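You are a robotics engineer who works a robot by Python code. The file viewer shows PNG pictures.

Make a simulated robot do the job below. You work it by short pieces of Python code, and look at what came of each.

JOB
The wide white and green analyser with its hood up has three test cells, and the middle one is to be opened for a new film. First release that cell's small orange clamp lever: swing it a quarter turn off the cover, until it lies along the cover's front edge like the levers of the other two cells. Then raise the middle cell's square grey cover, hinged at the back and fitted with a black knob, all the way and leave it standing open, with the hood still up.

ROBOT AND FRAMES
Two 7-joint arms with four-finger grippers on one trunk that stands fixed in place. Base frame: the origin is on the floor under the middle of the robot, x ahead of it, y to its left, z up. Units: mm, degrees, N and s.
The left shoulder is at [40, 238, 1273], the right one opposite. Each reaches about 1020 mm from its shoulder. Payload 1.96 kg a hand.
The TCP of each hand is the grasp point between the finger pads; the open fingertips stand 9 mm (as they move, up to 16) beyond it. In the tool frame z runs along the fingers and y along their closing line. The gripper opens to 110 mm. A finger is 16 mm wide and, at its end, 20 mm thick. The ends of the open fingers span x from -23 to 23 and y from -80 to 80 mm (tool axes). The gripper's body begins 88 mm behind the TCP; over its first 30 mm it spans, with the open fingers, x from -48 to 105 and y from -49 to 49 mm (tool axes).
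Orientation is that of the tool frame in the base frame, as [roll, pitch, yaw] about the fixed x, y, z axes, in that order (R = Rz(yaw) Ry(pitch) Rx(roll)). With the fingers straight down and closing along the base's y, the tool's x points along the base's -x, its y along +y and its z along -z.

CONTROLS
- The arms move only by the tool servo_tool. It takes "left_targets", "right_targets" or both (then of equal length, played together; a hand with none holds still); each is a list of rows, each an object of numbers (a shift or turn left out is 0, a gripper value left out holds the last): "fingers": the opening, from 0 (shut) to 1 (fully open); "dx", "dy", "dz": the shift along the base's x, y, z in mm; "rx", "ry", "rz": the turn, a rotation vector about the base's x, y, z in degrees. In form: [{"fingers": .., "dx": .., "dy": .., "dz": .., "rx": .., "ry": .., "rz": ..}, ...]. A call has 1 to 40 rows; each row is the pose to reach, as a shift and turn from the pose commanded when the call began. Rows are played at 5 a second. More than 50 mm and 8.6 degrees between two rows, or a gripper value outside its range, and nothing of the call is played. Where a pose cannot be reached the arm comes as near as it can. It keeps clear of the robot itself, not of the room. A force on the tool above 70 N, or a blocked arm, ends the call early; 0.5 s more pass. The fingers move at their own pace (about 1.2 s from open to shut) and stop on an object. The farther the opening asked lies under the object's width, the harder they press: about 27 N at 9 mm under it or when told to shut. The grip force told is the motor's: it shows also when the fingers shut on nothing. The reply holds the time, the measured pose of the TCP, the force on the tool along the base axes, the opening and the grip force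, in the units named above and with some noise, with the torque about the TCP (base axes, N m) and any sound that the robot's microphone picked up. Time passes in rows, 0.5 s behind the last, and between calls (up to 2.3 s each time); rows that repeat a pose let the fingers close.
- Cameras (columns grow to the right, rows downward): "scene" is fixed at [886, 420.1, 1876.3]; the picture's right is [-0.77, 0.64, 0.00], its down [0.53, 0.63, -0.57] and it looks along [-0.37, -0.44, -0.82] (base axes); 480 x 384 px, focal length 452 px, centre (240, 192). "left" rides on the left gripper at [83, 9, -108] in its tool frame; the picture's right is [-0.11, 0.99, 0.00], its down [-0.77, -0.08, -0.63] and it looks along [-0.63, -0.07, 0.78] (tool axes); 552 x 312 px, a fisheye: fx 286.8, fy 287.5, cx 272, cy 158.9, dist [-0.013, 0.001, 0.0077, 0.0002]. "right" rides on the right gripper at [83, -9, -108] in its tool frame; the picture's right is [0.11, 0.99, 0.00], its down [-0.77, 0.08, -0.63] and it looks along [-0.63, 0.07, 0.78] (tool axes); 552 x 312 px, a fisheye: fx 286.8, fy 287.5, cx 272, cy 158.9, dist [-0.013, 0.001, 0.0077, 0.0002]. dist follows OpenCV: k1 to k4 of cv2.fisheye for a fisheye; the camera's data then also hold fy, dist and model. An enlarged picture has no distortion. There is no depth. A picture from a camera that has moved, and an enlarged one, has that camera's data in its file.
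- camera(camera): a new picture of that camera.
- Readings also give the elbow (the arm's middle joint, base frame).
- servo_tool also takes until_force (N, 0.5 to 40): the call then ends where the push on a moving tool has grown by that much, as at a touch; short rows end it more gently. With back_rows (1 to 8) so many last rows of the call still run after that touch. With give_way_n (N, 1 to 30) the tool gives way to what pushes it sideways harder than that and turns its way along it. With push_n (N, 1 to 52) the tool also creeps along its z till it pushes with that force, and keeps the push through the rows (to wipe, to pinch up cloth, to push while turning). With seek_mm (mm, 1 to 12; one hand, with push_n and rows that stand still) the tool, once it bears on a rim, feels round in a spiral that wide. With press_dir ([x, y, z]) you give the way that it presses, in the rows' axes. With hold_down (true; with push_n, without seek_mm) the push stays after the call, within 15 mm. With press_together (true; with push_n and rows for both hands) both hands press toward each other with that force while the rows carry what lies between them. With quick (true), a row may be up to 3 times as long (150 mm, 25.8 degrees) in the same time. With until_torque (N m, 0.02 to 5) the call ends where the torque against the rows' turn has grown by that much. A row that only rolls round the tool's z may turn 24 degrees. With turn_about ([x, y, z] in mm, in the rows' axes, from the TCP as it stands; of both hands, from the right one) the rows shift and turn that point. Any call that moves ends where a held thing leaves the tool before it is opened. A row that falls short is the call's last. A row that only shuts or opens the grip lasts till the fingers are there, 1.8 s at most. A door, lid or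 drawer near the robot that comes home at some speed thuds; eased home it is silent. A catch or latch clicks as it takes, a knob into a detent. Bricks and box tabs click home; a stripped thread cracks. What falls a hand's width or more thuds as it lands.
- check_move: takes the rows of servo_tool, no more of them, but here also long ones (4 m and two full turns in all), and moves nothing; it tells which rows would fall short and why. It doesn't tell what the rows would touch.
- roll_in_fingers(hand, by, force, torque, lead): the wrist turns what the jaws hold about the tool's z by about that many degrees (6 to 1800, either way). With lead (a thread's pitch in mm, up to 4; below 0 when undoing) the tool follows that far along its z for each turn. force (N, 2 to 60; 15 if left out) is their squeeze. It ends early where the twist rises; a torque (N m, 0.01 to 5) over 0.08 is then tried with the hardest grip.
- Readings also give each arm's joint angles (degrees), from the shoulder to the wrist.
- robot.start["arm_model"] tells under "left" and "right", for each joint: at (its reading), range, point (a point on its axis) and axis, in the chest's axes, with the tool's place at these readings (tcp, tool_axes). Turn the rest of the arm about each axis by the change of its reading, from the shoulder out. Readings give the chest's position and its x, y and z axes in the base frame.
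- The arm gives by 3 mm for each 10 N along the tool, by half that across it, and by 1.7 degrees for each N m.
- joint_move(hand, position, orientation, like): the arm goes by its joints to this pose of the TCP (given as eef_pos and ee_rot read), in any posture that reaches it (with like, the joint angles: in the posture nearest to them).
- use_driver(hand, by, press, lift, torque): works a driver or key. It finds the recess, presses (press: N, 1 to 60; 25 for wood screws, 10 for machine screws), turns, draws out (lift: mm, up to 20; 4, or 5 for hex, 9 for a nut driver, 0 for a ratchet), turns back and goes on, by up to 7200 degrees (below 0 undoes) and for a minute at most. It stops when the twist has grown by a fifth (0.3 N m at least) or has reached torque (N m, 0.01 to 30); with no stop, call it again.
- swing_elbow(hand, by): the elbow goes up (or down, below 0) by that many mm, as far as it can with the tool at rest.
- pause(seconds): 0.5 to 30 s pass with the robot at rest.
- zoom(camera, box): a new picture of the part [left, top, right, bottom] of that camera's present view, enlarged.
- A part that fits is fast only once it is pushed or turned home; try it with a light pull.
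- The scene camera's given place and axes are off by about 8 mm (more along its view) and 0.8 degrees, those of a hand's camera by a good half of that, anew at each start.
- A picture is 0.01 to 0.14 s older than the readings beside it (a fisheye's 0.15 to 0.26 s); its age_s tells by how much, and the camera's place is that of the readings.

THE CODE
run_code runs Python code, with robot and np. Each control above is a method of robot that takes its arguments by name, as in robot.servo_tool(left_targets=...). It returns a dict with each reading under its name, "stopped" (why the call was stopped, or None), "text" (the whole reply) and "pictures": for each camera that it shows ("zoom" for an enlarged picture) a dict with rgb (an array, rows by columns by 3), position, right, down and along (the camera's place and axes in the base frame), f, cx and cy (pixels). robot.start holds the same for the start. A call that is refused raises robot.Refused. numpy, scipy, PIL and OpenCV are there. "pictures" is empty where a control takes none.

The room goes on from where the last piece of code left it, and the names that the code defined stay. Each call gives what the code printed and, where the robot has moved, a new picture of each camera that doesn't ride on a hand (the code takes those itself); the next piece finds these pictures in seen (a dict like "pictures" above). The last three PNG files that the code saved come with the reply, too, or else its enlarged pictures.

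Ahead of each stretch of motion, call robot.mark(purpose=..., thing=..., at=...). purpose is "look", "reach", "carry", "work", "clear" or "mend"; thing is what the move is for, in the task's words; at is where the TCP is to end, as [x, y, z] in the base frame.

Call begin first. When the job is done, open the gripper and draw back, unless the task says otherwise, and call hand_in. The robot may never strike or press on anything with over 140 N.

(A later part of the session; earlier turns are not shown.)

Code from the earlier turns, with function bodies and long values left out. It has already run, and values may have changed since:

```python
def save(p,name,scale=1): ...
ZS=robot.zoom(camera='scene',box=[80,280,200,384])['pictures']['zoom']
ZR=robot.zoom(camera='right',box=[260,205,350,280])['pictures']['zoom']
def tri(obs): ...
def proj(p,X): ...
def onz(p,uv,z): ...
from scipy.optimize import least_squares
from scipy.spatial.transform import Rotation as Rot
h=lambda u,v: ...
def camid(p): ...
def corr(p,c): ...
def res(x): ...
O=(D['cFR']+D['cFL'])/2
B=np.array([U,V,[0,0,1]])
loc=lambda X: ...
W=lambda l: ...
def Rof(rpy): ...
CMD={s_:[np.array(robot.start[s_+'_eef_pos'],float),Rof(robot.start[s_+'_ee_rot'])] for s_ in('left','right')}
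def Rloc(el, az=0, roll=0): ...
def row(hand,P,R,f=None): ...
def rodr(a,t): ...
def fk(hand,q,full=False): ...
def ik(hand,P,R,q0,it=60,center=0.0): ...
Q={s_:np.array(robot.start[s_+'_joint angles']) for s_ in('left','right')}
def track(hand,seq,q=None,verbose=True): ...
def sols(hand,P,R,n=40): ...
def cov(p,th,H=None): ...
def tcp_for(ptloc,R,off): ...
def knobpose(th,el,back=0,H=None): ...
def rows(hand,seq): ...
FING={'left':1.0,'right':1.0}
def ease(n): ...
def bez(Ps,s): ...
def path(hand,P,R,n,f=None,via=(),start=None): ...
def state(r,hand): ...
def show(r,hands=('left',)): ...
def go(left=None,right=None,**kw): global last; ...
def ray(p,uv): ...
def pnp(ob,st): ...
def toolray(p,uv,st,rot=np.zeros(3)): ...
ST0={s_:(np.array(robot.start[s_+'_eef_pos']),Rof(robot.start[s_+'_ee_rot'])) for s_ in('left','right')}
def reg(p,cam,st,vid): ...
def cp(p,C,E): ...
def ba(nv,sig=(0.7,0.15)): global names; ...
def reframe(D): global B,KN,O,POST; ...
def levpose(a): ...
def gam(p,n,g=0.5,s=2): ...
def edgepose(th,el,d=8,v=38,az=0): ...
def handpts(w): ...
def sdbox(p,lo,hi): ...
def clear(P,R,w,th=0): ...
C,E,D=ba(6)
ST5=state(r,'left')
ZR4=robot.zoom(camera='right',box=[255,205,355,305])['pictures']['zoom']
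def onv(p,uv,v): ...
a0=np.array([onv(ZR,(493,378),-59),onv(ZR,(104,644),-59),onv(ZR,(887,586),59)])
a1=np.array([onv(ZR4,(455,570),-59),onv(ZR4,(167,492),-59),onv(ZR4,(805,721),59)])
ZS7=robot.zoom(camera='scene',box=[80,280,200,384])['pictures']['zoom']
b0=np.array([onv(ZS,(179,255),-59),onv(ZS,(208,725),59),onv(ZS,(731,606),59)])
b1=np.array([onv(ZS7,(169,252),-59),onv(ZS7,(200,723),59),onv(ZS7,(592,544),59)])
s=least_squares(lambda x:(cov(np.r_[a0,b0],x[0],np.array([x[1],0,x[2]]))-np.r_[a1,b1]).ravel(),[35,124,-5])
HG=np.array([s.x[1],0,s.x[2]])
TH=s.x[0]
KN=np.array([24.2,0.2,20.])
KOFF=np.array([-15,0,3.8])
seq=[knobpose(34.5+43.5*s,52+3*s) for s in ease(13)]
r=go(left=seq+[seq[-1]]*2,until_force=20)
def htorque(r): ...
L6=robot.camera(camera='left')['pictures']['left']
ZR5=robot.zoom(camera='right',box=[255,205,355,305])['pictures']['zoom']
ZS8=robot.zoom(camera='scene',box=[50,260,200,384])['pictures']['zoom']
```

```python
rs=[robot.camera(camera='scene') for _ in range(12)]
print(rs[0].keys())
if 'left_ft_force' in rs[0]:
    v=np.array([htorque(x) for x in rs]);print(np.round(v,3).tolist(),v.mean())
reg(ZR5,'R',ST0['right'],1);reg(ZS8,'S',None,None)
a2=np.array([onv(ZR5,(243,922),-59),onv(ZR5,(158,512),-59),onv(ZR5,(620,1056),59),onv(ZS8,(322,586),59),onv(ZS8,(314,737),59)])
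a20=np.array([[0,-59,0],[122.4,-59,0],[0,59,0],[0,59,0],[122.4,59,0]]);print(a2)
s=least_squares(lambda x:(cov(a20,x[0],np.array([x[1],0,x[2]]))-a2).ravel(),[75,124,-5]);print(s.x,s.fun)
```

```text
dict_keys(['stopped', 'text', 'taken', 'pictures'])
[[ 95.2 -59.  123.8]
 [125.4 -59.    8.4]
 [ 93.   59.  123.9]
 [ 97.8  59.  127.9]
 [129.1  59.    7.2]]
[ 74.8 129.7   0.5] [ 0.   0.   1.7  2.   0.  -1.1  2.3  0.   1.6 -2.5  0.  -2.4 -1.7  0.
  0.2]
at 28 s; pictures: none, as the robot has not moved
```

```python
HG=np.array([129.,0,1.]);print(htorque(last))
P=CMD['left'][0]+B.T@np.array([-2.5,0,-0.2]);R=CMD['left'][1]
robot.mark(purpose='work',thing="middle cell's grey cover",at=P.tolist())
r=go(left=[(P,R)]*4)
r2=dict(r);r2['left_ft_force']=r.get('left_mean force',r['left_ft_force'])
print('hinge torque',htorque(r),htorque(r2))
```

```text
-0.13078654458717276
t 29.0 stopped None []
left loc [130.   -0.6 118.1] err [-1.7 -0.8 -0.2] rerr [-0.   0.8  0.1] F [-3.1  0.1  0.6] T [-0.09, 0.34, 0.04] w 23.7 24.6 q [93.3, 6.3, -83.7, 33.2, -114.1, 73.2, -20.3] elb [482.1, 254.7, 1301.2]
hinge torque -0.017990668986408997 -0.039306108041180954
at 29 s; pictures: scene
```

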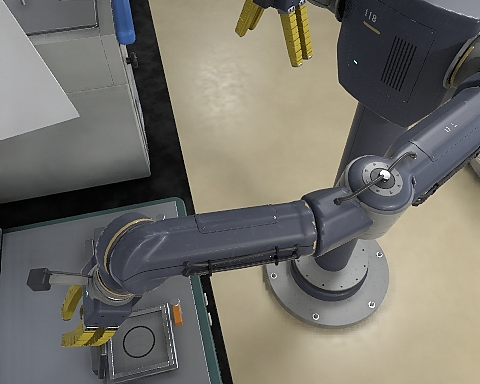

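```python
print(last['text'])
ZS9=robot.zoom(camera='scene',box=[50,260,200,384])['pictures']['zoom']
def prof(p,y0,y1,x0,x1):return np.asarray(p['rgb'],float)[y0:y1,x0:x1].mean((0,2))
np.set_printoptions(linewidth=200)
for a in((300,312,155,186),(275,288,155,186),(350,362,152,183)):
    print(prof(ZS8,*a).round());print(prof(ZS9,*a).round())
save({'rgb':np.concatenate([ZS8['rgb'][250:384,120:220],ZS9['rgb'][250:384,120:220]],1)},'a.png',5)
```

```text
t: 29.0
left_eef_pos: [916.2, 70.9, 1149.8]
left_ee_rot: [-180.0, -34.2, -26.6]
left_ft_force: [-2.7, 1.5, 0.6]
left_mean force: [-3.07, 1.18, 0.04]
left_wrist_torque: [0.07, 0.35, 0.04]
left_width: 23.7
left_finger_force: 24.6
left_joint angles: [93.3, 6.3, -83.7, 33.2, -114.1, 73.2, -20.3]
left_elbow: [482.1, 254.7, 1301.2]
right_eef_pos: [350.9, -100.8, 1313.8]
right_ee_rot: [-180.0, 0.0, -172.7]
right_ft_force: [0.0, 0.3, 0.1]
right_mean force: [0.02, -0.07, 0.04]
right_wrist_torque: [-0.01, -0.01, -0.02]
right_width: 110.1
right_finger_force: 0.1
right_joint angles: [113.3, 29.3, -68.5, 124.6, -100.4, 129.8, -130.3]
right_elbow: [404.4, -429.3, 1441.5]
left joints allow a turn about the tool's z of: [150.0, -200.0]
chest position: [0.5, -1.1, 1272.5]
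chest axes: [[1.0, 0.0, 0.0001], [0.0, 1.0, 0.0], [-0.0001, 0.0, 1.0]]
[70. 70. 70. 70. 73. 65. 75. 70. 67. 61. 52. 54. 54. 53. 53. 53. 53. 53. 54. 55. 52. 54. 61. 68. 83. 99. 28. 75. 70. 68. 68.]
[68. 68. 67. 66. 66. 67. 66. 65. 69. 67. 62. 59. 55. 54. 55. 55. 55. 54. 55. 54. 54. 55. 55. 58. 62. 64. 72. 86. 63. 65. 65.]
[ 72.  70.  72.  72.  72.  75.  99.  89.  88.  79.  74.  96.  98.  95.  94.  93.  93.  93.  95.  92. 101. 199. 148. 182. 115.  92.  66.  18.  35.  60.  46.]
[ 67.  66.  66.  66.  66.  67.  65.  59.  88.  95.  87.  81.  73.  77. 100.  96.  94.  93.  92.  93.  93.  96.  88. 144. 194. 161. 166.  95. 102.  28.  39.]
[88. 86. 86. 87. 91. 63. 55. 72. 62. 62. 58. 57. 58. 57. 57. 57. 56. 56. 56. 55. 54. 68. 81. 88. 83. 50. 55. 56. 54. 51. 95.]
[ 88.  86.  86.  86.  91.  67.  65.  64.  59.  59.  58.  57.  58.  57.  57.  57.  56.  56.  56.  56.  54.  58.  74.  81. 117.  65.  51.  55.  54.  52.  95.]
at 29 s; pictures: a.png
```

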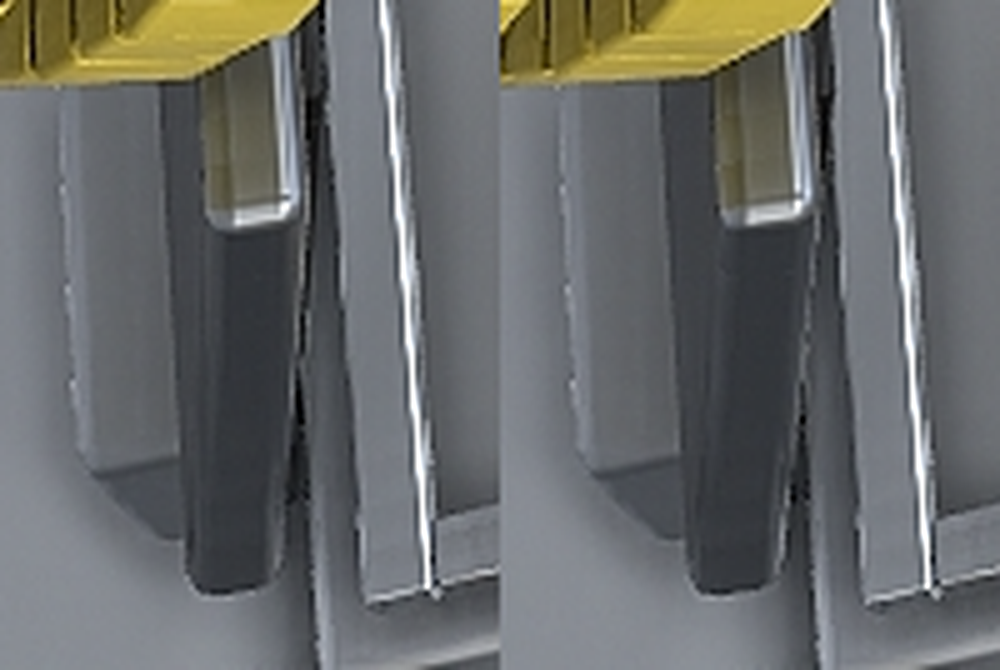

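```python
def feel(n):
    out=[]
    for _ in range(n):
        r=robot.pause(seconds=0.5);r2=dict(r);r2['left_ft_force']=r.get('left_mean force',r['left_ft_force'])
        out.append(htorque(r2));print(r['t'],r['left_ft_force'],r.get('left_mean force'),r['left_wrist_torque'],round(out[-1],3),r.get('right_mean force'),r['right_wrist_torque'])
    return out
feel(2)
for th,el in((84,55),(86,55),(87,55),(88,55),(89,54),(90,54),(90,53),(92,52)):
    P,R=knobpose(th,el);print(th,el,robot.check_move(left_targets=rows('left',[(P,R)]))['text'][:110]);track('left',[(P,R)])
print('right')
for el,az,roll in((45,45,-90),(35,45,-90),(45,55,-90),(45,45,180),(35,45,180),(35,45,-135),(45,45,-135),(45,45,0)):
    R=Rloc(el,az,roll);P1=W([60,-90,90]);P0,R0_=CMD['right']
    seq=path('right',P1,R,6)+[(W([90,-55,70]),R),(W([135,-50,65]),R)]
    o=track('right',seq,verbose=False)
    print(el,az,roll,robot.check_move(right_targets=rows('right',seq))['text'][:150]);print('  ',[np.round(loc(fk('right',q,True)[2][3])).astype(int).tolist() for q,e in o],np.round(o[-1][0]))
```

```text
29.5 [-3.4, 1.9, 1.0] [-3.05, 1.67, 0.23] [0.13, 0.34, 0.0] -0.045 [-0.05, -0.13, -0.1] [-0.02, -0.04, -0.01]
30.0 [-2.7, 1.5, 0.3] [-3.17, 1.35, 0.4] [0.05, 0.3, 0.01] -0.113 [0.21, -0.1, -0.32] [0.0, -0.01, -0.01]
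84 55 every row is in reach
[  94.   -0.  -82.   20. -112.   72.  -28.] 0.1 0.1 elbow [ 481.  205. 1305.]
86 55 every row is in reach
[  94.   -4.  -81.   10. -110.   72.  -34.] 0.6 0.6 elbow [ 477.  172. 1309.]
87 55 every row is in reach
[  94.   -4.  -81.   10. -110.   72.  -34.] 1.8 1.8 elbow [ 477.  172. 1308.]
88 55 left hand would fall short: row 1 (row 1: the arm is stretched; short by 4.0 mm and 0.0 degrees; no clear post
[  94.   -6.  -81.    7. -109.   71.  -36.] 3.5 3.5 elbow [ 476.  161. 1309.]
89 54 every row is in reach
[  94.   -4.  -80.   10. -110.   70.  -34.] 1.9 1.9 elbow [ 477.  172. 1307.]
90 54 left hand would fall short: row 1 (row 1: the arm is stretched; short by 5.0 mm and 0.0 degrees; no clear post
[  94.   -6.  -80.    7. -109.   70.  -36.] 3.6 3.6 elbow [ 476.  161. 1308.]
90 53 every row is in reach
[  93.   -4.  -79.   10. -110.   69.  -34.] 0.7 0.7 elbow [ 478.  172. 1306.]
92 52 every row is in reach
[  93.   -4.  -79.   10. -110.   68.  -34.] 0.7 0.7 elbow [ 478.  172. 1304.]
right
45 45 -90 every row is in reach
   [[-97, -678, 394], [-83, -673, 349], [-73, -651, 288], [-75, -608, 227], [-88, -560, 182], [-98, -536, 167], [-114, -495, 162], [-123, -472, 170]] [  79.    4.  -65.   52. -154.   72.  -82.]
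35 45 -90 every row is in reach
   [[-96, -680, 392], [-82, -680, 342], [-71, -663, 273], [-74, -625, 201], [-85, -583, 168], [-86, -565, 190], [-99, -526, 177], [-106, -509, 176]] [  81.    9.  -78.   61. -153.   58.  -62.]
45 55 -90 every row is in reach
   [[-97, -678, 393], [-83, -675, 346], [-72, -654, 283], [-74, -616, 219], [-87, -571, 174], [-96, -548, 158], [-111, -506, 156], [-120, -481, 167]] [  78.    5.  -62.   50. -145.   69.  -96.]
45 45 180 every row is in reach
   [[-101, -674, 405], [-94, -661, 384], [-84, -634, 345], [-79, -599, 293], [-83, -564, 246], [-88, -546, 227], [-103, -504, 213], [-114, -481, 210]] [  85.    6.  -81.   52. -140.   64. -163.]
35 45 180 every row is in reach
   [[-101, -675, 405], [-94, -664, 384], [-82, -642, 341], [-76, -612, 282], [-79, -582, 228], [-84, -566, 205], [-97, -527, 191], [-103, -510, 188]] [  82.   10.  -82.   61. -151.   56. -149.]
35 45 -135 every row is in reach
   [[-99, -677, 399], [-87, -673, 363], [-75, -654, 307], [-73, -620, 242], [-82, -582, 187], [-86, -565, 190], [-99, -526, 177], [-106, -509, 176]] [  81.    9.  -78.   61. -153.   58. -107.]
45 45 -135 every row is in reach
   [[-99, -676, 399], [-88, -667, 367], [-77, -643, 317], [-75, -604, 260], [-84, -563, 215], [-91, -543, 197], [-107, -501, 187], [-117, -478, 189]] [  82.    5.  -73.   52. -147.   68. -122.]
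45 45 0 every row is in reach
   [[-93, -680, 381], [-75, -683, 309], [-70, -665, 223], [-82, -614, 153], [-97, -558, 140], [-99, -534, 160], [-116, -493, 156], [-125, -471, 165]] [  78.    3.  -63.   52. -156.   73.    7.]
at 30 s; pictures: scene
```

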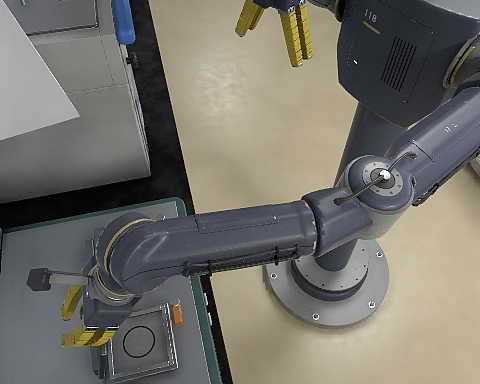

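```python
STR=state(last,'right')
ZB=robot.zoom(camera='scene',box=[40,0,170,104])['pictures']['zoom'];reg(ZB,'S',None,None)
ZB2=robot.zoom(camera='right',box=[0,160,110,312])['pictures']['zoom'];reg(ZB2,'R',ST0['right'],1)
R1=robot.camera(camera='right')['pictures']['right']
save(ZB,'a.png',2);save(ZB2,'b.png',2);save(R1,'c.png',2)
```

```text
at 30 s; pictures: a.png, b.png, c.png
```

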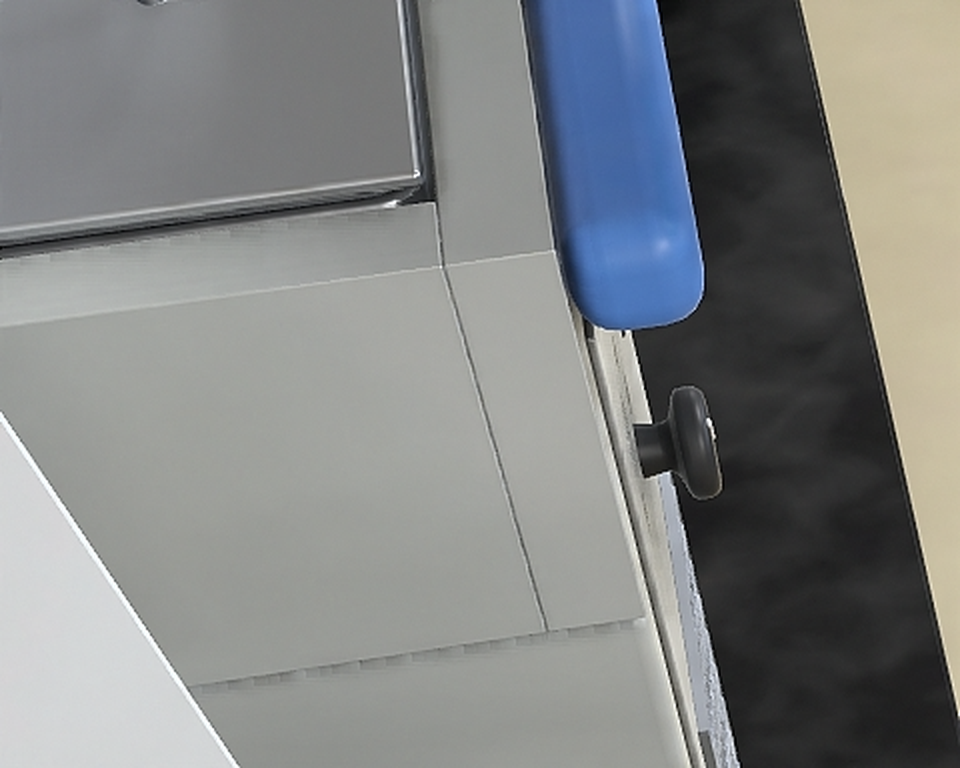

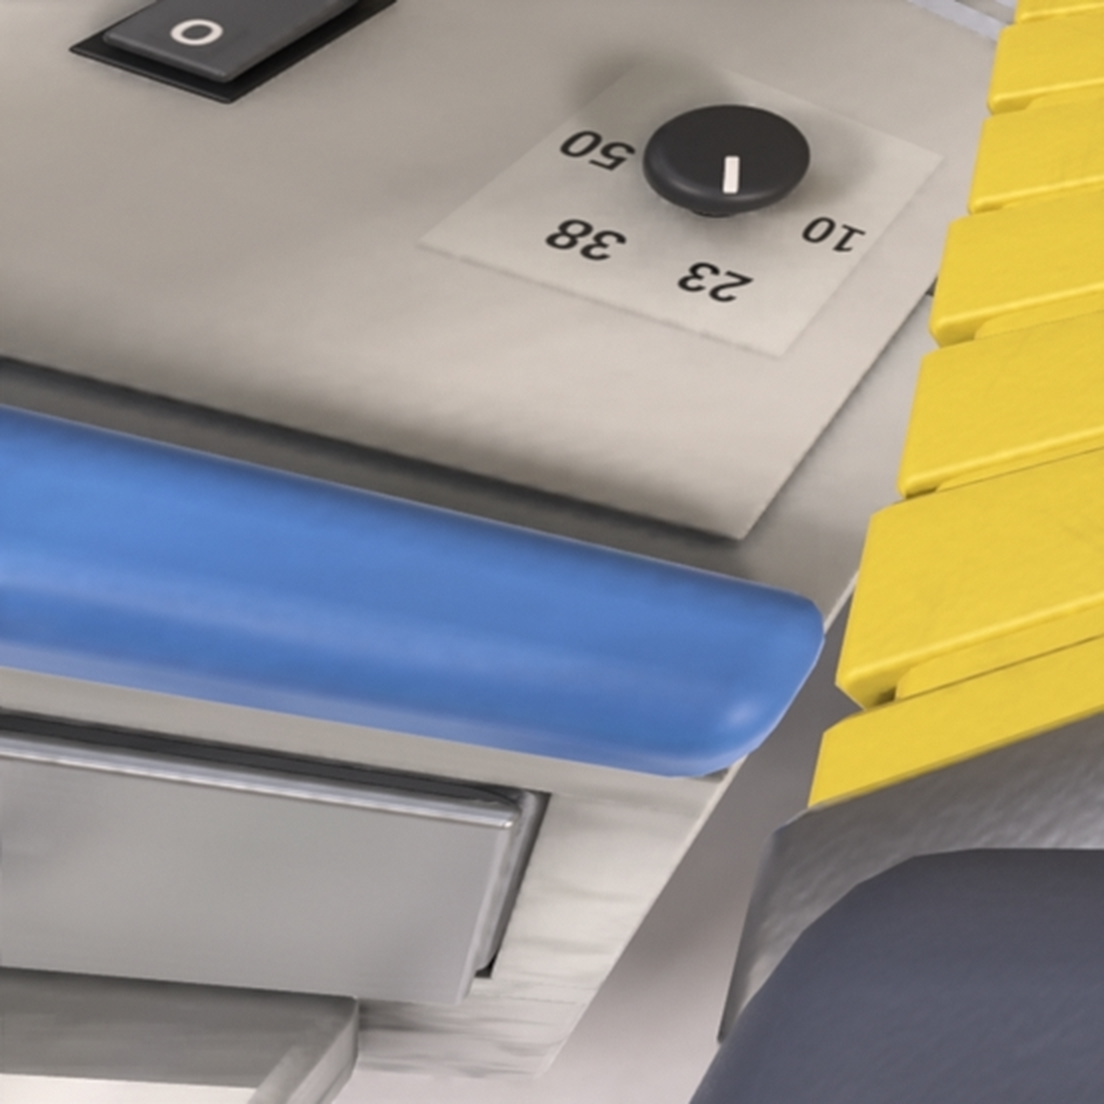

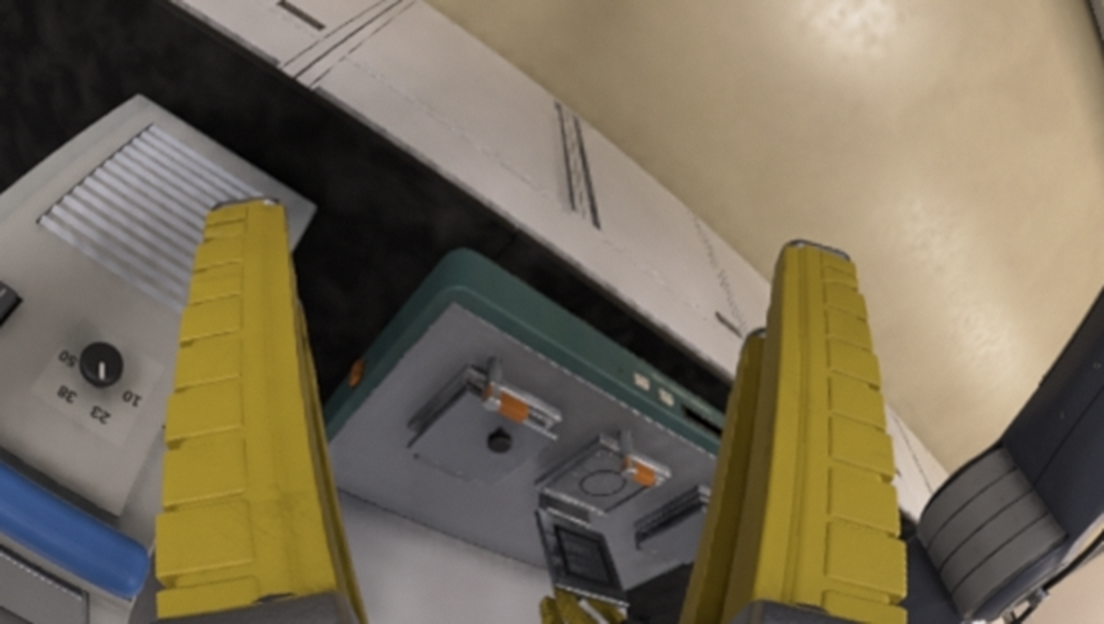

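```python
zb,zb2=cp(ZB,C,E),cp(ZB2,C,E)
for k,a,b in(('lid corner',(418,176),(509,824)),('dial',(711,428),(731,175)),('blue hi',(660,245),(738,716))):
    X,e=tri([(zb,h(*a)),(zb2,h(*b))]);print(k,loc(X),e)
from scipy.spatial.distance import cdist
def handfull(w):
    P=handpts(w);P=P[P[:,2]>-87]
    g=lambda xs,ys,zs:[(x,y,z) for x in xs for y in ys for z in zs]
    L=np.linspace
    ex=g(L(-30,30,4),L(-49,49,7),L(-88,-140,4))+g([-50],L(-22,22,3),L(-88,-135,4))+g([50,70,105],[-30,0,30],[-88,-130])
    ex+=[(r_*np.cos(a),r_*np.sin(a),z) for z,r_ in((-155,45),(-175,50),(-200,62),(-228,70),(-260,62)) for a in L(0,6.28,16)]
    return np.r_[P,ex]
PL,RL=state(last,'left');LP=RL.apply(handfull(24))+PL;_,_,JL,_=fk('left',Q['left'],True)
segs=lambda J:np.r_[np.linspace(J[1],J[3],12),np.linspace(J[3],J[5],12)]
def audit(q,w=0,th=74.5):
    p,T,J,_=fk('right',q,True);HP=handfull(w)@T.T+p;hl=(HP-O)@B.T;al=(segs(J)-O)@B.T
    bath=min(sdbox(al,[-40,-800,255],[0,-460,305]).min(),sdbox(al,[-30,-800,-130],[400,-466,300]).min())-57
    return dict(tcp=np.round(loc(p)).tolist(),elb=np.round(loc(J[3])).tolist(),bath=round(bath),handbath=round(sdbox(hl,[-40,-800,-130],[400,-460,305]).min()),hood=round(min(sdbox(hl,[60,-325,215],[330,-315,640]).min(),sdbox(al,[60,-325,215],[330,-315,640]).min()-57)),hh=round(cdist(HP,LP).min()),arms=round(cdist(segs(J),segs(JL)).min()-110),low=round(hl[:,2].min()),cover=round(sdbox(cov(hl,-th),[0,-59,-8],[122.5,59,0]).min(),1))
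def pushpose(th,R,r_=80,v=-46):
    hp=handpts(0);hp=hp[hp[:,2]>10];n=B.T@np.array([np.sin(np.radians(th)),0,np.cos(np.radians(th))])
    c=hp[np.argmax(R.apply(hp)@n)]
    return tcp_for(cov([HG[0]-r_,v,-8],th),R,c),R
for el,az,roll in((35,45,180),(35,50,180),(40,50,180),(30,40,180)):
    RR=Rloc(el,az,roll);P,_=pushpose(62,RR)
    q,e=ik('right',P,RR,[110,-5,-140,70,-137,28,-80]);print(el,az,roll,np.round(q),e)
    if el==35 and az==45:
        for s_ in np.linspace(0,1,9):print('  ',audit(Q['right']*(1-s_)+q*s_,110))
    for th in(62,75,95,115):
        q2,e=ik('right',pushpose(th,RR)[0],RR,q);print('  >',th,np.round(q2),audit(q2))
    print(robot.check_move(right_targets=rows('right',[pushpose(62,RR),pushpose(77,RR)]))['text'])
```

```text
lid corner [  26.2 -493.9  314.2] [0.2, 0.2]
dial [ -30.7 -540.2  190.5] [0.1, 0.1]
blue hi [ -30.3 -467.3  303. ] [0.1, 0.1]
35 45 180 [ 113.   -1. -142.   78. -143.   32.  -79.] 0.04672325314169989
   {'tcp': [-297.0, -409.0, 281.0], 'elb': [-104.0, -677.0, 411.0], 'bath': 67, 'handbath': 193, 'hood': 282, 'hh': 386, 'arms': 319, 'low': 266, 'cover': np.float64(510.5)}
   {'tcp': [-260.0, -329.0, 251.0], 'elb': [-104.0, -645.0, 411.0], 'bath': 67, 'handbath': 175, 'hood': 245, 'hh': 307, 'arms': 268, 'low': 229, 'cover': np.float64(425.4)}
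   {'tcp': [-215.0, -259.0, 215.0], 'elb': [-107.0, -614.0, 410.0], 'bath': 67, 'handbath': 180, 'hood': 214, 'hh': 231, 'arms': 208, 'low': 187, 'cover': np.float64(342.5)}
   {'tcp': [-165.0, -200.0, 177.0], 'elb': [-111.0, -584.0, 407.0], 'bath': 68, 'handbath': 199, 'hood': 187, 'hh': 168, 'arms': 150, 'low': 145, 'cover': np.float64(265.4)}
   {'tcp': [-113.0, -153.0, 142.0], 'elb': [-117.0, -556.0, 404.0], 'bath': 69, 'handbath': 215, 'hood': 164, 'hh': 125, 'arms': 104, 'low': 105, 'cover': np.float64(198.3)}
   {'tcp': [-61.0, -116.0, 112.0], 'elb': [-125.0, -528.0, 401.0], 'bath': 62, 'handbath': 218, 'hood': 154, 'hh': 102, 'arms': 77, 'low': 73, 'cover': np.float64(139.9)}
   {'tcp': [-15.0, -88.0, 88.0], 'elb': [-134.0, -502.0, 397.0], 'bath': 59, 'handbath': 220, 'hood': 141, 'hh': 83, 'arms': 72, 'low': 50, 'cover': np.float64(87.1)}
   {'tcp': [23.0, -67.0, 71.0], 'elb': [-144.0, -478.0, 392.0], 'bath': 60, 'handbath': 215, 'hood': 127, 'hh': 69, 'arms': 82, 'low': 36, 'cover': np.float64(43.2)}
   {'tcp': [53.0, -52.0, 57.0], 'elb': [-155.0, -454.0, 388.0], 'bath': 67, 'handbath': 209, 'hood': 112, 'hh': 52, 'arms': 97, 'low': 22, 'cover': np.float64(15.4)}
  > 62 [ 113.   -1. -142.   78. -143.   32.  -79.] {'tcp': [53.0, -52.0, 57.0], 'elb': [-155.0, -454.0, 388.0], 'bath': 67, 'handbath': 209, 'hood': 112, 'hh': 47, 'arms': 97, 'low': 22, 'cover': np.float64(17.1)}
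  > 75 [ 113.   -2. -143.   75. -139.   28.  -81.] {'tcp': [70.0, -52.0, 66.0], 'elb': [-156.0, -454.0, 390.0], 'bath': 67, 'handbath': 208, 'hood': 102, 'hh': 31, 'arms': 94, 'low': 30, 'cover': np.float64(-0.7)}
  > 95 [ 112.   -2. -145.   70. -132.   23.  -85.] {'tcp': [97.0, -52.0, 71.0], 'elb': [-156.0, -451.0, 384.0], 'bath': 62, 'handbath': 208, 'hood': 84, 'hh': 13, 'arms': 95, 'low': 36, 'cover': np.float64(-3.9)}
  > 115 [ 110.   -2. -145.   64. -123.   20.  -94.] {'tcp': [125.0, -52.0, 67.0], 'elb': [-149.0, -450.0, 365.0], 'bath': 49, 'handbath': 208, 'hood': 64, 'hh': 7, 'arms': 101, 'low': 32, 'cover': np.float64(-3.6)}
every row is in reach
35 50 180 [ 112.    1. -141.   78. -146.   27.  -79.] 0.09480966337356078
  > 62 [ 112.    1. -141.   78. -146.   27.  -79.] {'tcp': [54.0, -55.0, 57.0], 'elb': [-145.0, -469.0, 385.0], 'bath': 52, 'handbath': 196, 'hood': 97, 'hh': 47, 'arms': 110, 'low': 22, 'cover': np.float64(17.1)}
  > 75 [ 113.    0. -142.   76. -142.   23.  -81.] {'tcp': [70.0, -55.0, 66.0], 'elb': [-148.0, -467.0, 388.0], 'bath': 52, 'handbath': 194, 'hood': 86, 'hh': 31, 'arms': 108, 'low': 30, 'cover': np.float64(-0.7)}
  > 95 [ 112.   -0. -145.   70. -134.   18.  -85.] {'tcp': [98.0, -55.0, 71.0], 'elb': [-148.0, -463.0, 384.0], 'bath': 49, 'handbath': 194, 'hood': 68, 'hh': 14, 'arms': 109, 'low': 36, 'cover': np.float64(-3.9)}
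  > 115 [ 109.   -2. -144.   55.  -86.   15. -133.] {'tcp': [142.0, -34.0, 105.0], 'elb': [-150.0, -448.0, 363.0], 'bath': 48, 'handbath': 215, 'hood': 49, 'hh': 1, 'arms': 82, 'low': 69, 'cover': np.float64(-3.8)}
every row is in reach
40 50 180 [ 115.   -2. -145.   76. -125.   21.  -92.] 0.011887781794428403
  > 62 [ 115.   -2. -145.   76. -125.   21.  -92.] {'tcp': [54.0, -55.0, 59.0], 'elb': [-161.0, -454.0, 402.0], 'bath': 72, 'handbath': 203, 'hood': 99, 'hh': 45, 'arms': 95, 'low': 32, 'cover': np.float64(16.5)}
  > 75 [ 114.   -2. -145.   73. -117.   19. -100.] {'tcp': [70.0, -55.0, 68.0], 'elb': [-159.0, -456.0, 399.0], 'bath': 67, 'handbath': 202, 'hood': 87, 'hh': 31, 'arms': 93, 'low': 41, 'cover': np.float64(-0.9)}
  > 95 [ 113.   -1. -145.   67. -102.   17. -115.] {'tcp': [97.0, -55.0, 73.0], 'elb': [-153.0, -457.0, 387.0], 'bath': 56, 'handbath': 202, 'hood': 68, 'hh': 14, 'arms': 95, 'low': 46, 'cover': np.float64(-3.7)}
  > 115 [ 110.   -1. -144.   61.  -88.   17. -133.] {'tcp': [125.0, -55.0, 69.0], 'elb': [-145.0, -458.0, 365.0], 'bath': 40, 'handbath': 202, 'hood': 48, 'hh': 7, 'arms': 100, 'low': 42, 'cover': np.float64(-3.5)}
every row is in reach
30 40 180 [ 111.   -2. -140.   79. -154.   42.  -72.] 0.009670635414600521
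  > 62 [ 111.   -2. -140.   79. -154.   42.  -72.] {'tcp': [54.0, -49.0, 55.0], 'elb': [-155.0, -446.0, 375.0], 'bath': 70, 'handbath': 221, 'hood': 126, 'hh': 47, 'arms': 97, 'low': 8, 'cover': np.float64(17.1)}
  > 75 [ 111.   -2. -141.   77. -151.   39.  -74.] {'tcp': [70.0, -49.0, 64.0], 'elb': [-154.0, -448.0, 376.0], 'bath': 66, 'handbath': 218, 'hood': 115, 'hh': 31, 'arms': 95, 'low': 17, 'cover': np.float64(-0.7)}
  > 95 [ 110.   -2. -141.   72. -147.   35.  -77.] {'tcp': [97.0, -49.0, 69.0], 'elb': [-151.0, -449.0, 369.0], 'bath': 58, 'handbath': 215, 'hood': 97, 'hh': 12, 'arms': 96, 'low': 22, 'cover': np.float64(-3.9)}
  > 115 [ 110.   -4. -145.   59. -126.   24.  -90.] {'tcp': [142.0, -34.0, 105.0], 'elb': [-160.0, -433.0, 367.0], 'bath': 68, 'handbath': 230, 'hood': 79, 'hh': 1, 'arms': 71, 'low': 58, 'cover': np.float64(-3.1)}
every row is in reach
at 30 s; pictures: scene
```

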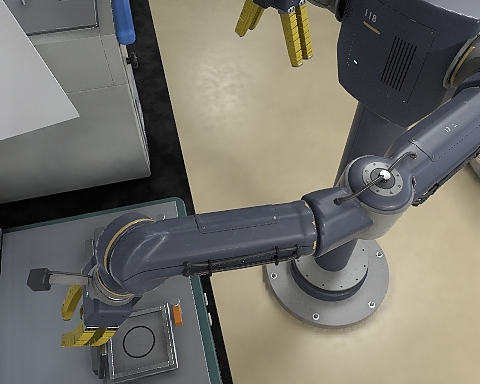

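```python
RR=Rloc(34,38,180);P=W([-10,-82,92]);QR0=Q['right'].copy()
q,e=ik('right',P,RR,[118,2,-136,92,-145,52,-80]);print(np.round(q),e)
au=[audit(Q['right']*(1-s_)+q*s_,110) for s_ in np.linspace(0,1,7)]
for a in au:print(a)
if e<1 and min(a['bath'] for a in au)>55 and min(a['hh'] for a in au)>50 and q[2]>-143:
    robot.mark(purpose='reach',thing="middle cell's grey cover",at=pushpose(75,RR)[0].tolist())
    r=robot.joint_move(hand='right',position=P.tolist(),orientation=RR.as_euler('xyz',degrees=True).tolist(),like=q.tolist())
    last=r;CMD['right']=[P,RR];Q['right']=np.array(r['right_joint angles']);show(r,('left','right'));print(audit(Q['right'],110))
    R2=robot.camera(camera='right')['pictures']['right'];save(R2,'r.png',2);STR2=state(r,'right')
    ZR6=robot.zoom(camera='right',box=[140,0,400,260])['pictures']['zoom'];save(ZR6,'zr.png',2)
```

```text
[ 118.    1. -135.   93. -149.   52.  -78.] 0.004188210145178157
{'tcp': [-297.0, -409.0, 281.0], 'elb': [-104.0, -677.0, 411.0], 'bath': 67, 'handbath': 193, 'hood': 282, 'hh': 386, 'arms': 319, 'low': 266, 'cover': np.float64(510.5)}
{'tcp': [-254.0, -322.0, 244.0], 'elb': [-107.0, -638.0, 417.0], 'bath': 73, 'handbath': 176, 'hood': 246, 'hh': 299, 'arms': 256, 'low': 223, 'cover': np.float64(413.3)}
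{'tcp': [-204.0, -248.0, 204.0], 'elb': [-114.0, -602.0, 421.0], 'bath': 80, 'handbath': 183, 'hood': 214, 'hh': 218, 'arms': 191, 'low': 177, 'cover': np.float64(323.4)}
{'tcp': [-150.0, -189.0, 166.0], 'elb': [-123.0, -567.0, 424.0], 'bath': 88, 'handbath': 204, 'hood': 178, 'hh': 159, 'arms': 131, 'low': 134, 'cover': np.float64(244.9)}
{'tcp': [-96.0, -143.0, 135.0], 'elb': [-134.0, -534.0, 426.0], 'bath': 91, 'handbath': 230, 'hood': 162, 'hh': 127, 'arms': 91, 'low': 100, 'cover': np.float64(182.7)}
{'tcp': [-49.0, -107.0, 111.0], 'elb': [-147.0, -502.0, 427.0], 'bath': 90, 'handbath': 228, 'hood': 162, 'hh': 102, 'arms': 77, 'low': 78, 'cover': np.float64(119.3)}
{'tcp': [-10.0, -82.0, 92.0], 'elb': [-163.0, -473.0, 428.0], 'bath': 95, 'handbath': 220, 'hood': 164, 'hh': 86, 'arms': 85, 'low': 54, 'cover': np.float64(68.9)}
t 32.9 stopped None []
left loc [130.   -0.6 118.1] err [-1.7 -0.8 -0.2] rerr [-0.   0.8  0.1] F [-3.6 -0.1  1. ] T [-0.08, 0.32, -0.01] w 23.7 24.3 q [93.3, 6.3, -83.7, 33.2, -114.1, 73.2, -20.3] elb [482.1, 254.7, 1301.2]
right loc [-10.5 -81.3  92.1] err [-0.5  0.7  0.1] rerr [-0.1 -0.2  0.1] F [-0.2  0.4 -0.2] T [-0.01, 0.02, -0.02] w 110.1 0.0 q [117.4, 1.1, -134.1, 93.4, -149.0, 53.3, -79.6] elb [445.0, -225.7, 1456.3]
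{'tcp': [-9.0, -82.0, 92.0], 'elb': [-160.0, -475.0, 425.0], 'bath': 91, 'handbath': 220, 'hood': 162, 'hh': 86, 'arms': 85, 'low': 54, 'cover': np.float64(68.4)}
at 33 s; pictures: scene, r.png, zr.png
```

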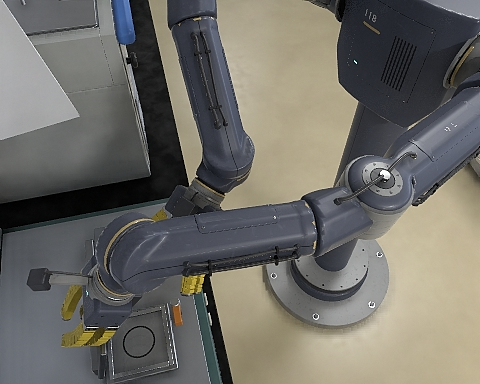

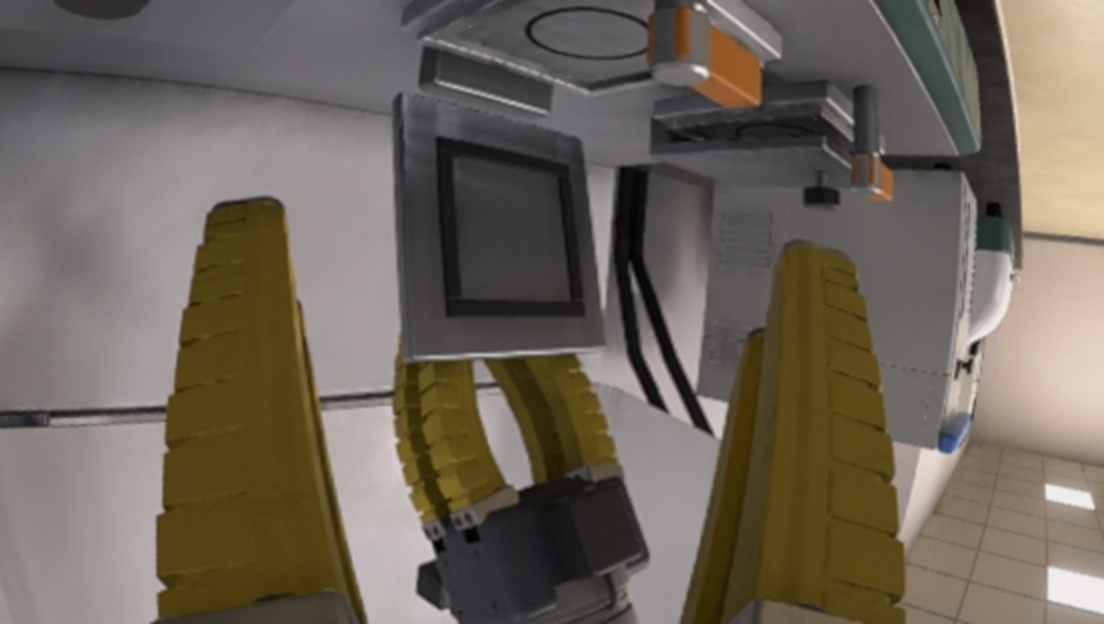

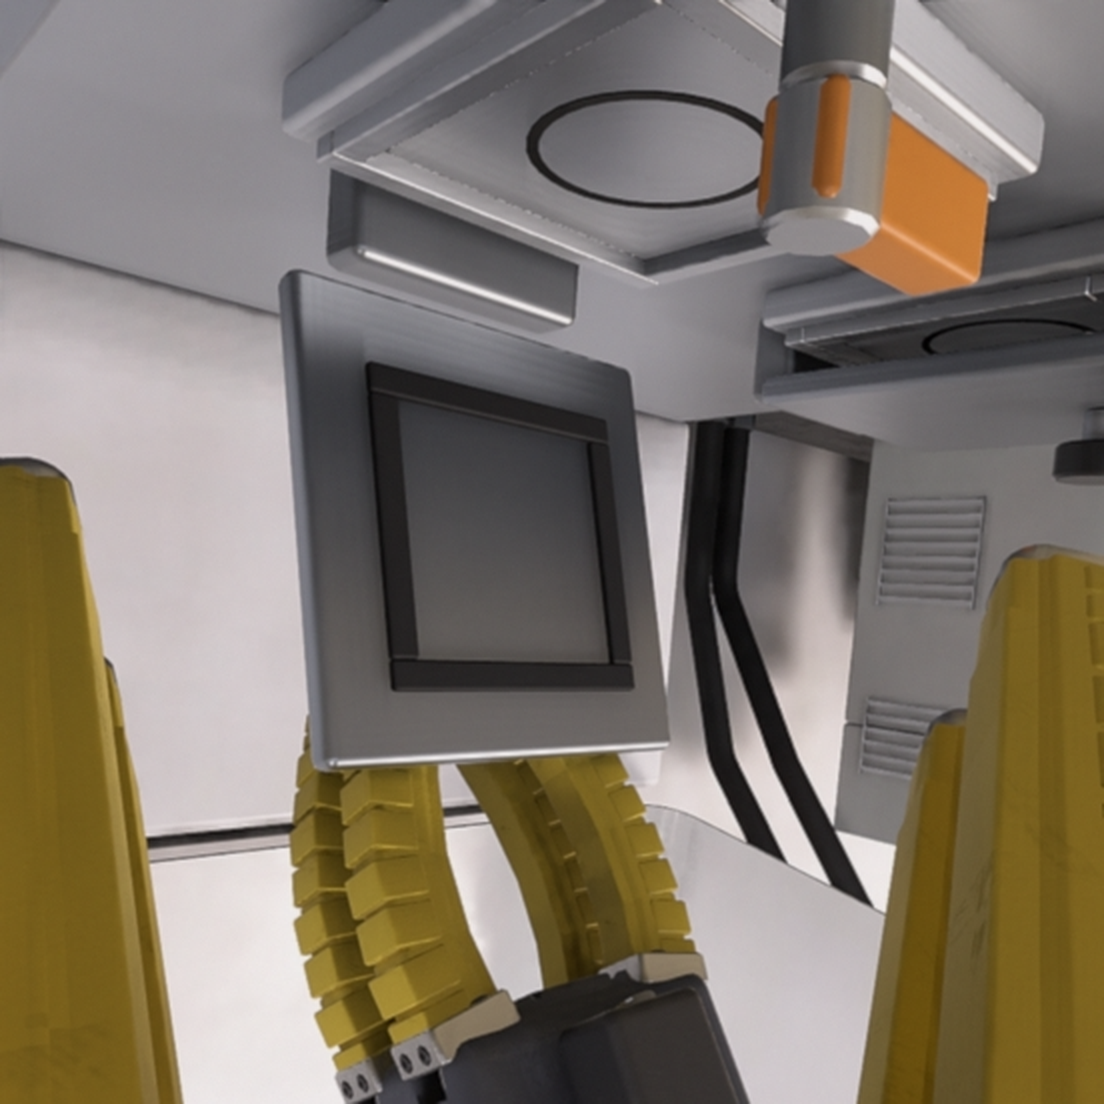

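```python
E=np.r_[E,np.zeros((1,6))];reg(ZR6,'R',STR2,6)
print(onv(ZR6,(332,768),-59),onv(ZR6,(668,745),59),cov([0,0,-8],74.3))
def pushpose(th,R,r_=82,v=-48):
    return tcp_for(cov([HG[0]-r_,v,-8],th),R,np.array([-23,-17,15.])),R
print(B@RR.as_matrix())
P,_=pushpose(65,RR)
seq=path('right',P,RR,9,f=0.0);seq=[(a,b,max(0,0.8-0.2*i)) for i,(a,b,c) in enumerate(seq)]
txt=robot.check_move(right_targets=rows('right',seq+[pushpose(82,RR)]))['text'];print(txt,loc(P))
if 'every row' in txt:
    robot.mark(purpose='reach',thing="middle cell's grey cover",at=pushpose(75,RR)[0].tolist())
    r=go(right=seq);print(audit(Q['right'],0))
    R3=robot.camera(camera='right')['pictures']['right'];save(R3,'r.png',2);STR3=state(r,'right')
    L7=robot.camera(camera='left')['pictures']['left'];save(L7,'l.png',2)
```

```text
[ 83.5 -59.  125.1] [ 87.2  59.  124.2] [ 85.4   0.  122.8]
[[-0.4 -0.6  0.7]
 [-0.3  0.8  0.5]
 [-0.8 -0.  -0.6]]
every row is in reach [ 55.8 -50.2  60.8]
t 35.2 stopped None []
right loc [ 55.3 -49.1  61.6] err [-0.4  1.1  0.8] rerr [-0.1 -0.1 -0.3] F [ 0.5 -0.6  0.6] T [0.0, 0.0, -0.01] w 0.0 20.8 q [108.7, 0.4, -132.4, 77.1, -144.0, 46.1, -89.3] elb [465.4, -217.8, 1394.3]
{'tcp': [55.0, -50.0, 60.0], 'elb': [-142.0, -460.0, 362.0], 'bath': 53, 'handbath': 230, 'hood': 120, 'hh': 44, 'arms': 79, 'low': 23, 'cover': np.float64(14.4)}
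at 35 s; pictures: scene, r.png, l.png
```

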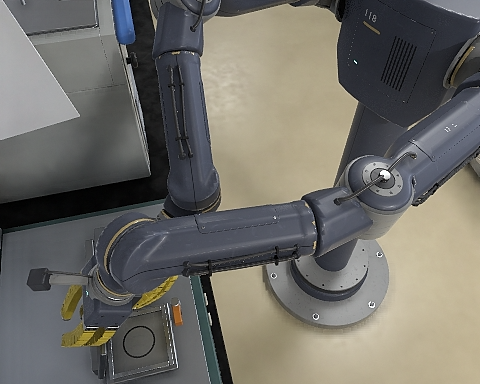

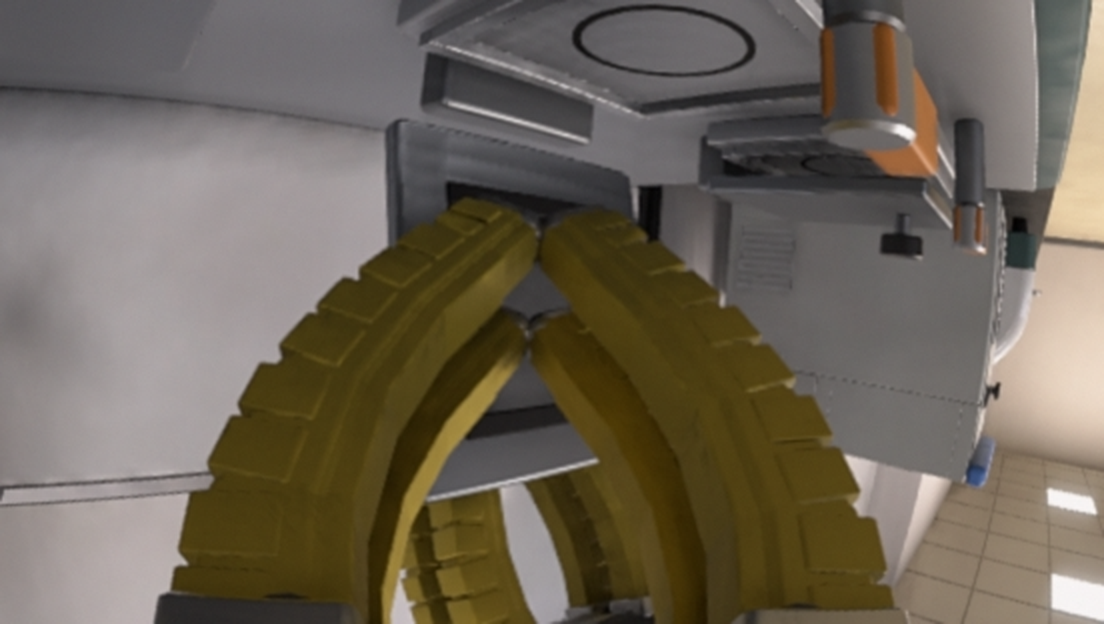

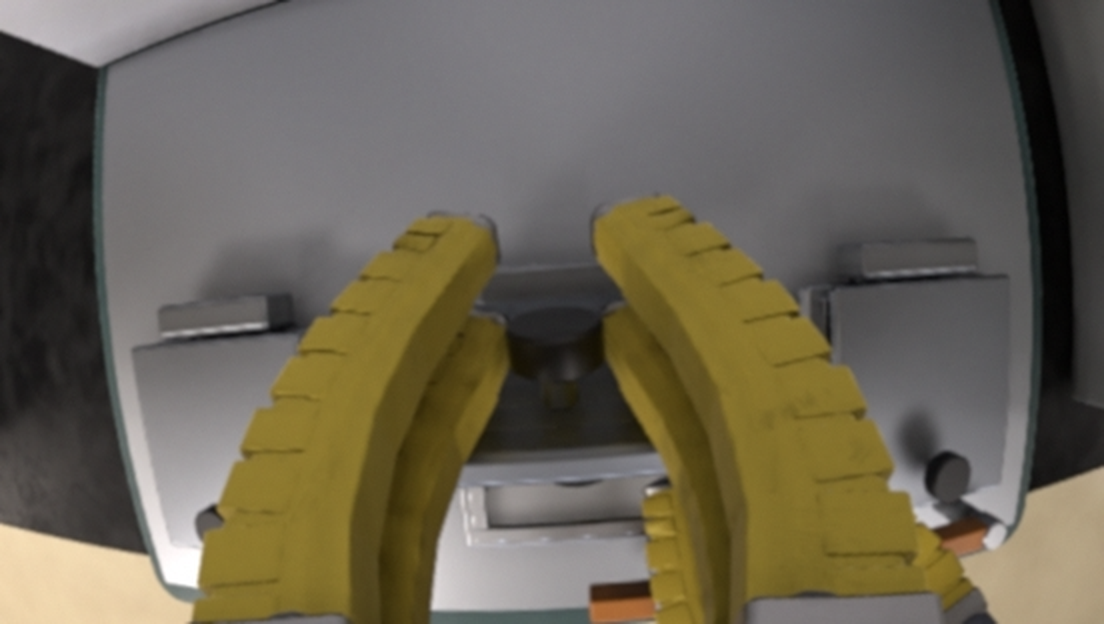

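```python
seq=[pushpose(t,RR) for t in(67,69,71,72.5,73.5,74.3,75,75.7,76.4,77)]
robot.mark(purpose='reach',thing="middle cell's grey cover",at=pushpose(75,RR)[0].tolist())
r=go(right=seq,until_force=1.5);show(r,('left',));print(audit(Q['right'],0))
R4=robot.camera(camera='right')['pictures']['right'];save(R4,'r.png',2)
def ik3(P,R,q0,q3):
    def f(x):
        p,T=fk('right',x);return np.r_[p-P,200*Rot.from_matrix(R.as_matrix()@T.T).as_rotvec(),x[2]-q3]
    return least_squares(f,q0).x
for R_ in(RR,Rloc(34,30,180),Rloc(40,32,180)):
  for q3 in(-132,-124):
    print(q3,[(lambda a:(a['bath'],a['low'],a['hood']))(audit(ik3(*pushpose(th,R_),Q['right'],q3))) for th in(90,105,120)])
print(robot.check_move(right_targets=rows('right',[pushpose(t,RR) for t in(85,95,105,115)]))['text'])
```

```text
t 37.3 stopped None []
right loc [ 70.6 -50.1  66.7] err [-0.7  0.  -1.5] rerr [-0.  -0.  -0.2] F [-0.2  0.1 -0.4] T [0.02, -0.04, 0.02] w 0.0 20.3 q [108.6, 0.7, -132.4, 74.6, -141.3, 44.0, -91.8] elb [467.8, -222.8, 1392.2]
t 37.3 stopped None []
left loc [130.   -0.6 118.1] err [-1.7 -0.8 -0.2] rerr [-0.   0.8  0.1] F [-2.9 -0.8  1.2] T [-0.08, 0.36, -0.01] w 23.7 24.3 q [93.3, 6.3, -83.7, 33.2, -114.1, 73.1, -20.2] elb [482.1, 254.7, 1301.2]
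{'tcp': [70.0, -50.0, 68.0], 'elb': [-141.0, -462.0, 361.0], 'bath': 50, 'handbath': 227, 'hood': 110, 'hh': 29, 'arms': 77, 'low': 30, 'cover': np.float64(-2.2)}
-132 [(43, 34, 96), (37, 34, 82), (31, 28, 69)]
-124 [(23, 34, 90), (19, 34, 77), (17, 28, 64)]
-132 [(61, 34, 116), (55, 34, 103), (51, 28, 92)]
-124 [(40, 34, 108), (37, 34, 96), (37, 28, 86)]
-132 [(64, 48, 109), (57, 47, 96), (52, 41, 84)]
-124 [(42, 48, 101), (39, 47, 90), (38, 41, 79)]
every row is in reach
at 37 s; pictures: scene, r.png
```

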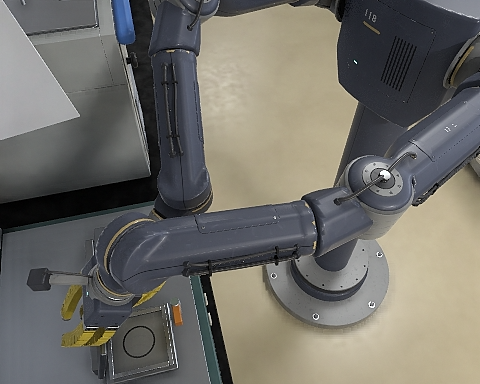

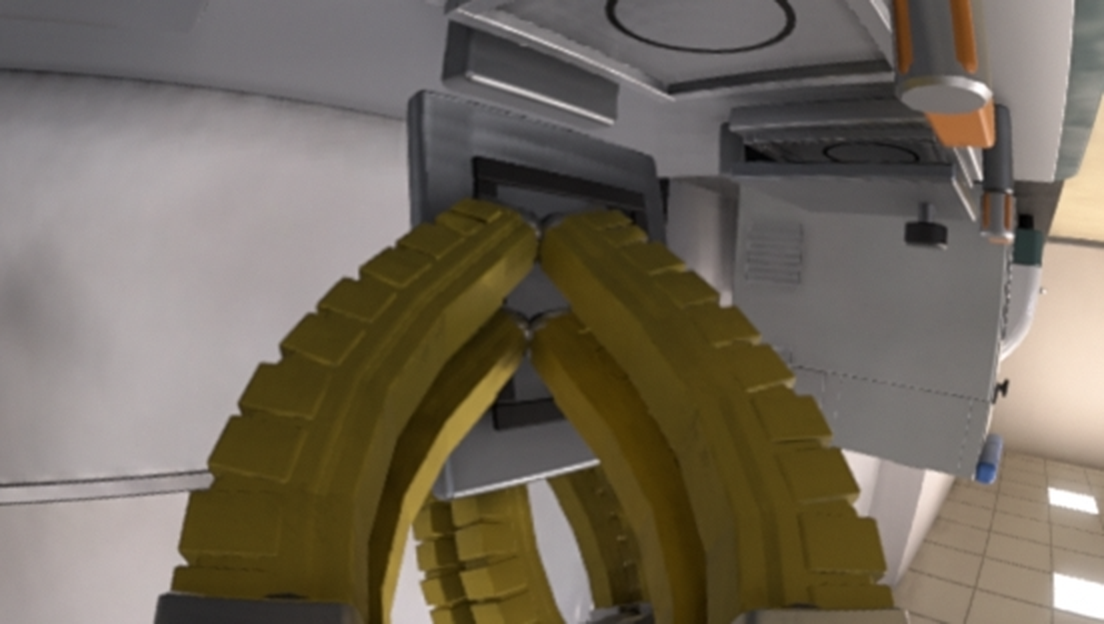

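```python
PL0,RL0=CMD['left'];Pend=W([-110,70,270])
FING['left']=0.42
seq=path('left',Pend,RL0,14,f=0.6,via=[PL0+RL0.apply([8,0,-130])])
print(np.array([clear(P,R,f*110,72.5)[1] for P,R,f in seq]))
txt=robot.check_move(left_targets=rows('left',seq))['text'];print(txt)
robot.mark(purpose='clear',thing="black knob of the middle cell's cover",at=Pend.tolist())
r=go(left=[(PL0,RL0,0.42)]);show(r,('right',))
if 'every row' in txt:
    r=go(left=seq);show(r,('right',));print(r['text'])
R5=robot.camera(camera='right')['pictures']['right'];save(R5,'r.png',2)
ZS10=robot.zoom(camera='scene',box=[50,260,200,384])['pictures']['zoom'];save(ZS10,'zs.png',2)
```

```text
[  9.9  10.    9.   10.4  31.6  57.   84.9 113.  139.8 164.6 187.1 205.6 218.1 222.6]
every row is in reach
t 38.3 stopped None []
left loc [130.2  -1.6 118.5] err [-1.5 -1.8  0.2] rerr [0.3 0.1 0. ] F [-0.9  0.2 -0.4] T [-0.0, -0.01, 0.0] w 47.5 3.7 q [93.2, 6.8, -83.8, 34.4, -114.6, 72.4, -19.1] elb [481.5, 258.7, 1302.2]
t 38.3 stopped None []
right loc [ 71.1 -50.   67. ] err [-0.3  0.2 -1.2] rerr [-0.1 -0.1 -0.2] F [-0.9  1.4  0.1] T [0.02, -0.01, -0.01] w 0.0 20.2 q [108.6, 0.8, -132.4, 74.5, -141.3, 43.9, -91.9] elb [467.8, -222.8, 1392.2]
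t 41.6 stopped None []
left loc [-111.6   69.4  270.8] err [-1.6 -0.6  0.8] rerr [ 0.2 -0.2  0. ] F [-0.1 -0.3  0. ] T [-0.04, -0.01, 0.02] w 66.9 2.9 q [107.5, 43.1, -85.1, 87.6, -115.3, 88.2, -5.8] elb [367.1, 514.4, 1379.9]
t 41.6 stopped None []
right loc [ 71.2 -50.2  66.9] err [-0.2 -0.  -1.3] rerr [-0.  -0.  -0.2] F [-1.6  0.8 -0.7] T [0.01, -0.03, 0.02] w 0.0 20.6 q [108.6, 0.8, -132.4, 74.5, -141.3, 43.9, -91.9] elb [467.8, -222.8, 1392.2]
t: 41.6
left_eef_pos: [731.8, 242.0, 1302.5]
left_ee_rot: [-179.8, -35.2, -26.8]
left_ft_force: [-0.2, -0.2, 0.0]
left_wrist_torque: [-0.04, 0.01, 0.02]
left_width: 66.9
left_finger_force: 2.9
left_joint angles: [107.5, 43.1, -85.1, 87.6, -115.3, 88.2, -5.8]
left_elbow: [367.1, 514.4, 1379.9]
right_eef_pos: [841.4, 53.0, 1098.6]
right_ee_rot: [-179.9, 56.0, -168.8]
right_ft_force: [-1.1, 1.4, -0.7]
right_wrist_torque: [0.0, -0.03, 0.02]
right_width: 0.0
right_finger_force: 20.6
right_joint angles: [108.6, 0.8, -132.4, 74.5, -141.3, 43.9, -91.9]
right_elbow: [467.8, -222.8, 1392.2]
left joints allow a turn about the tool's z of: [170.0, -200.0]
chest position: [-0.3, -0.9, 1272.8]
chest axes: [[1.0, 0.0, 0.0], [0.0, 1.0, 0.0], [0.0, 0.0, 1.0]]
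at 42 s; pictures: scene, r.png, zs.png
```

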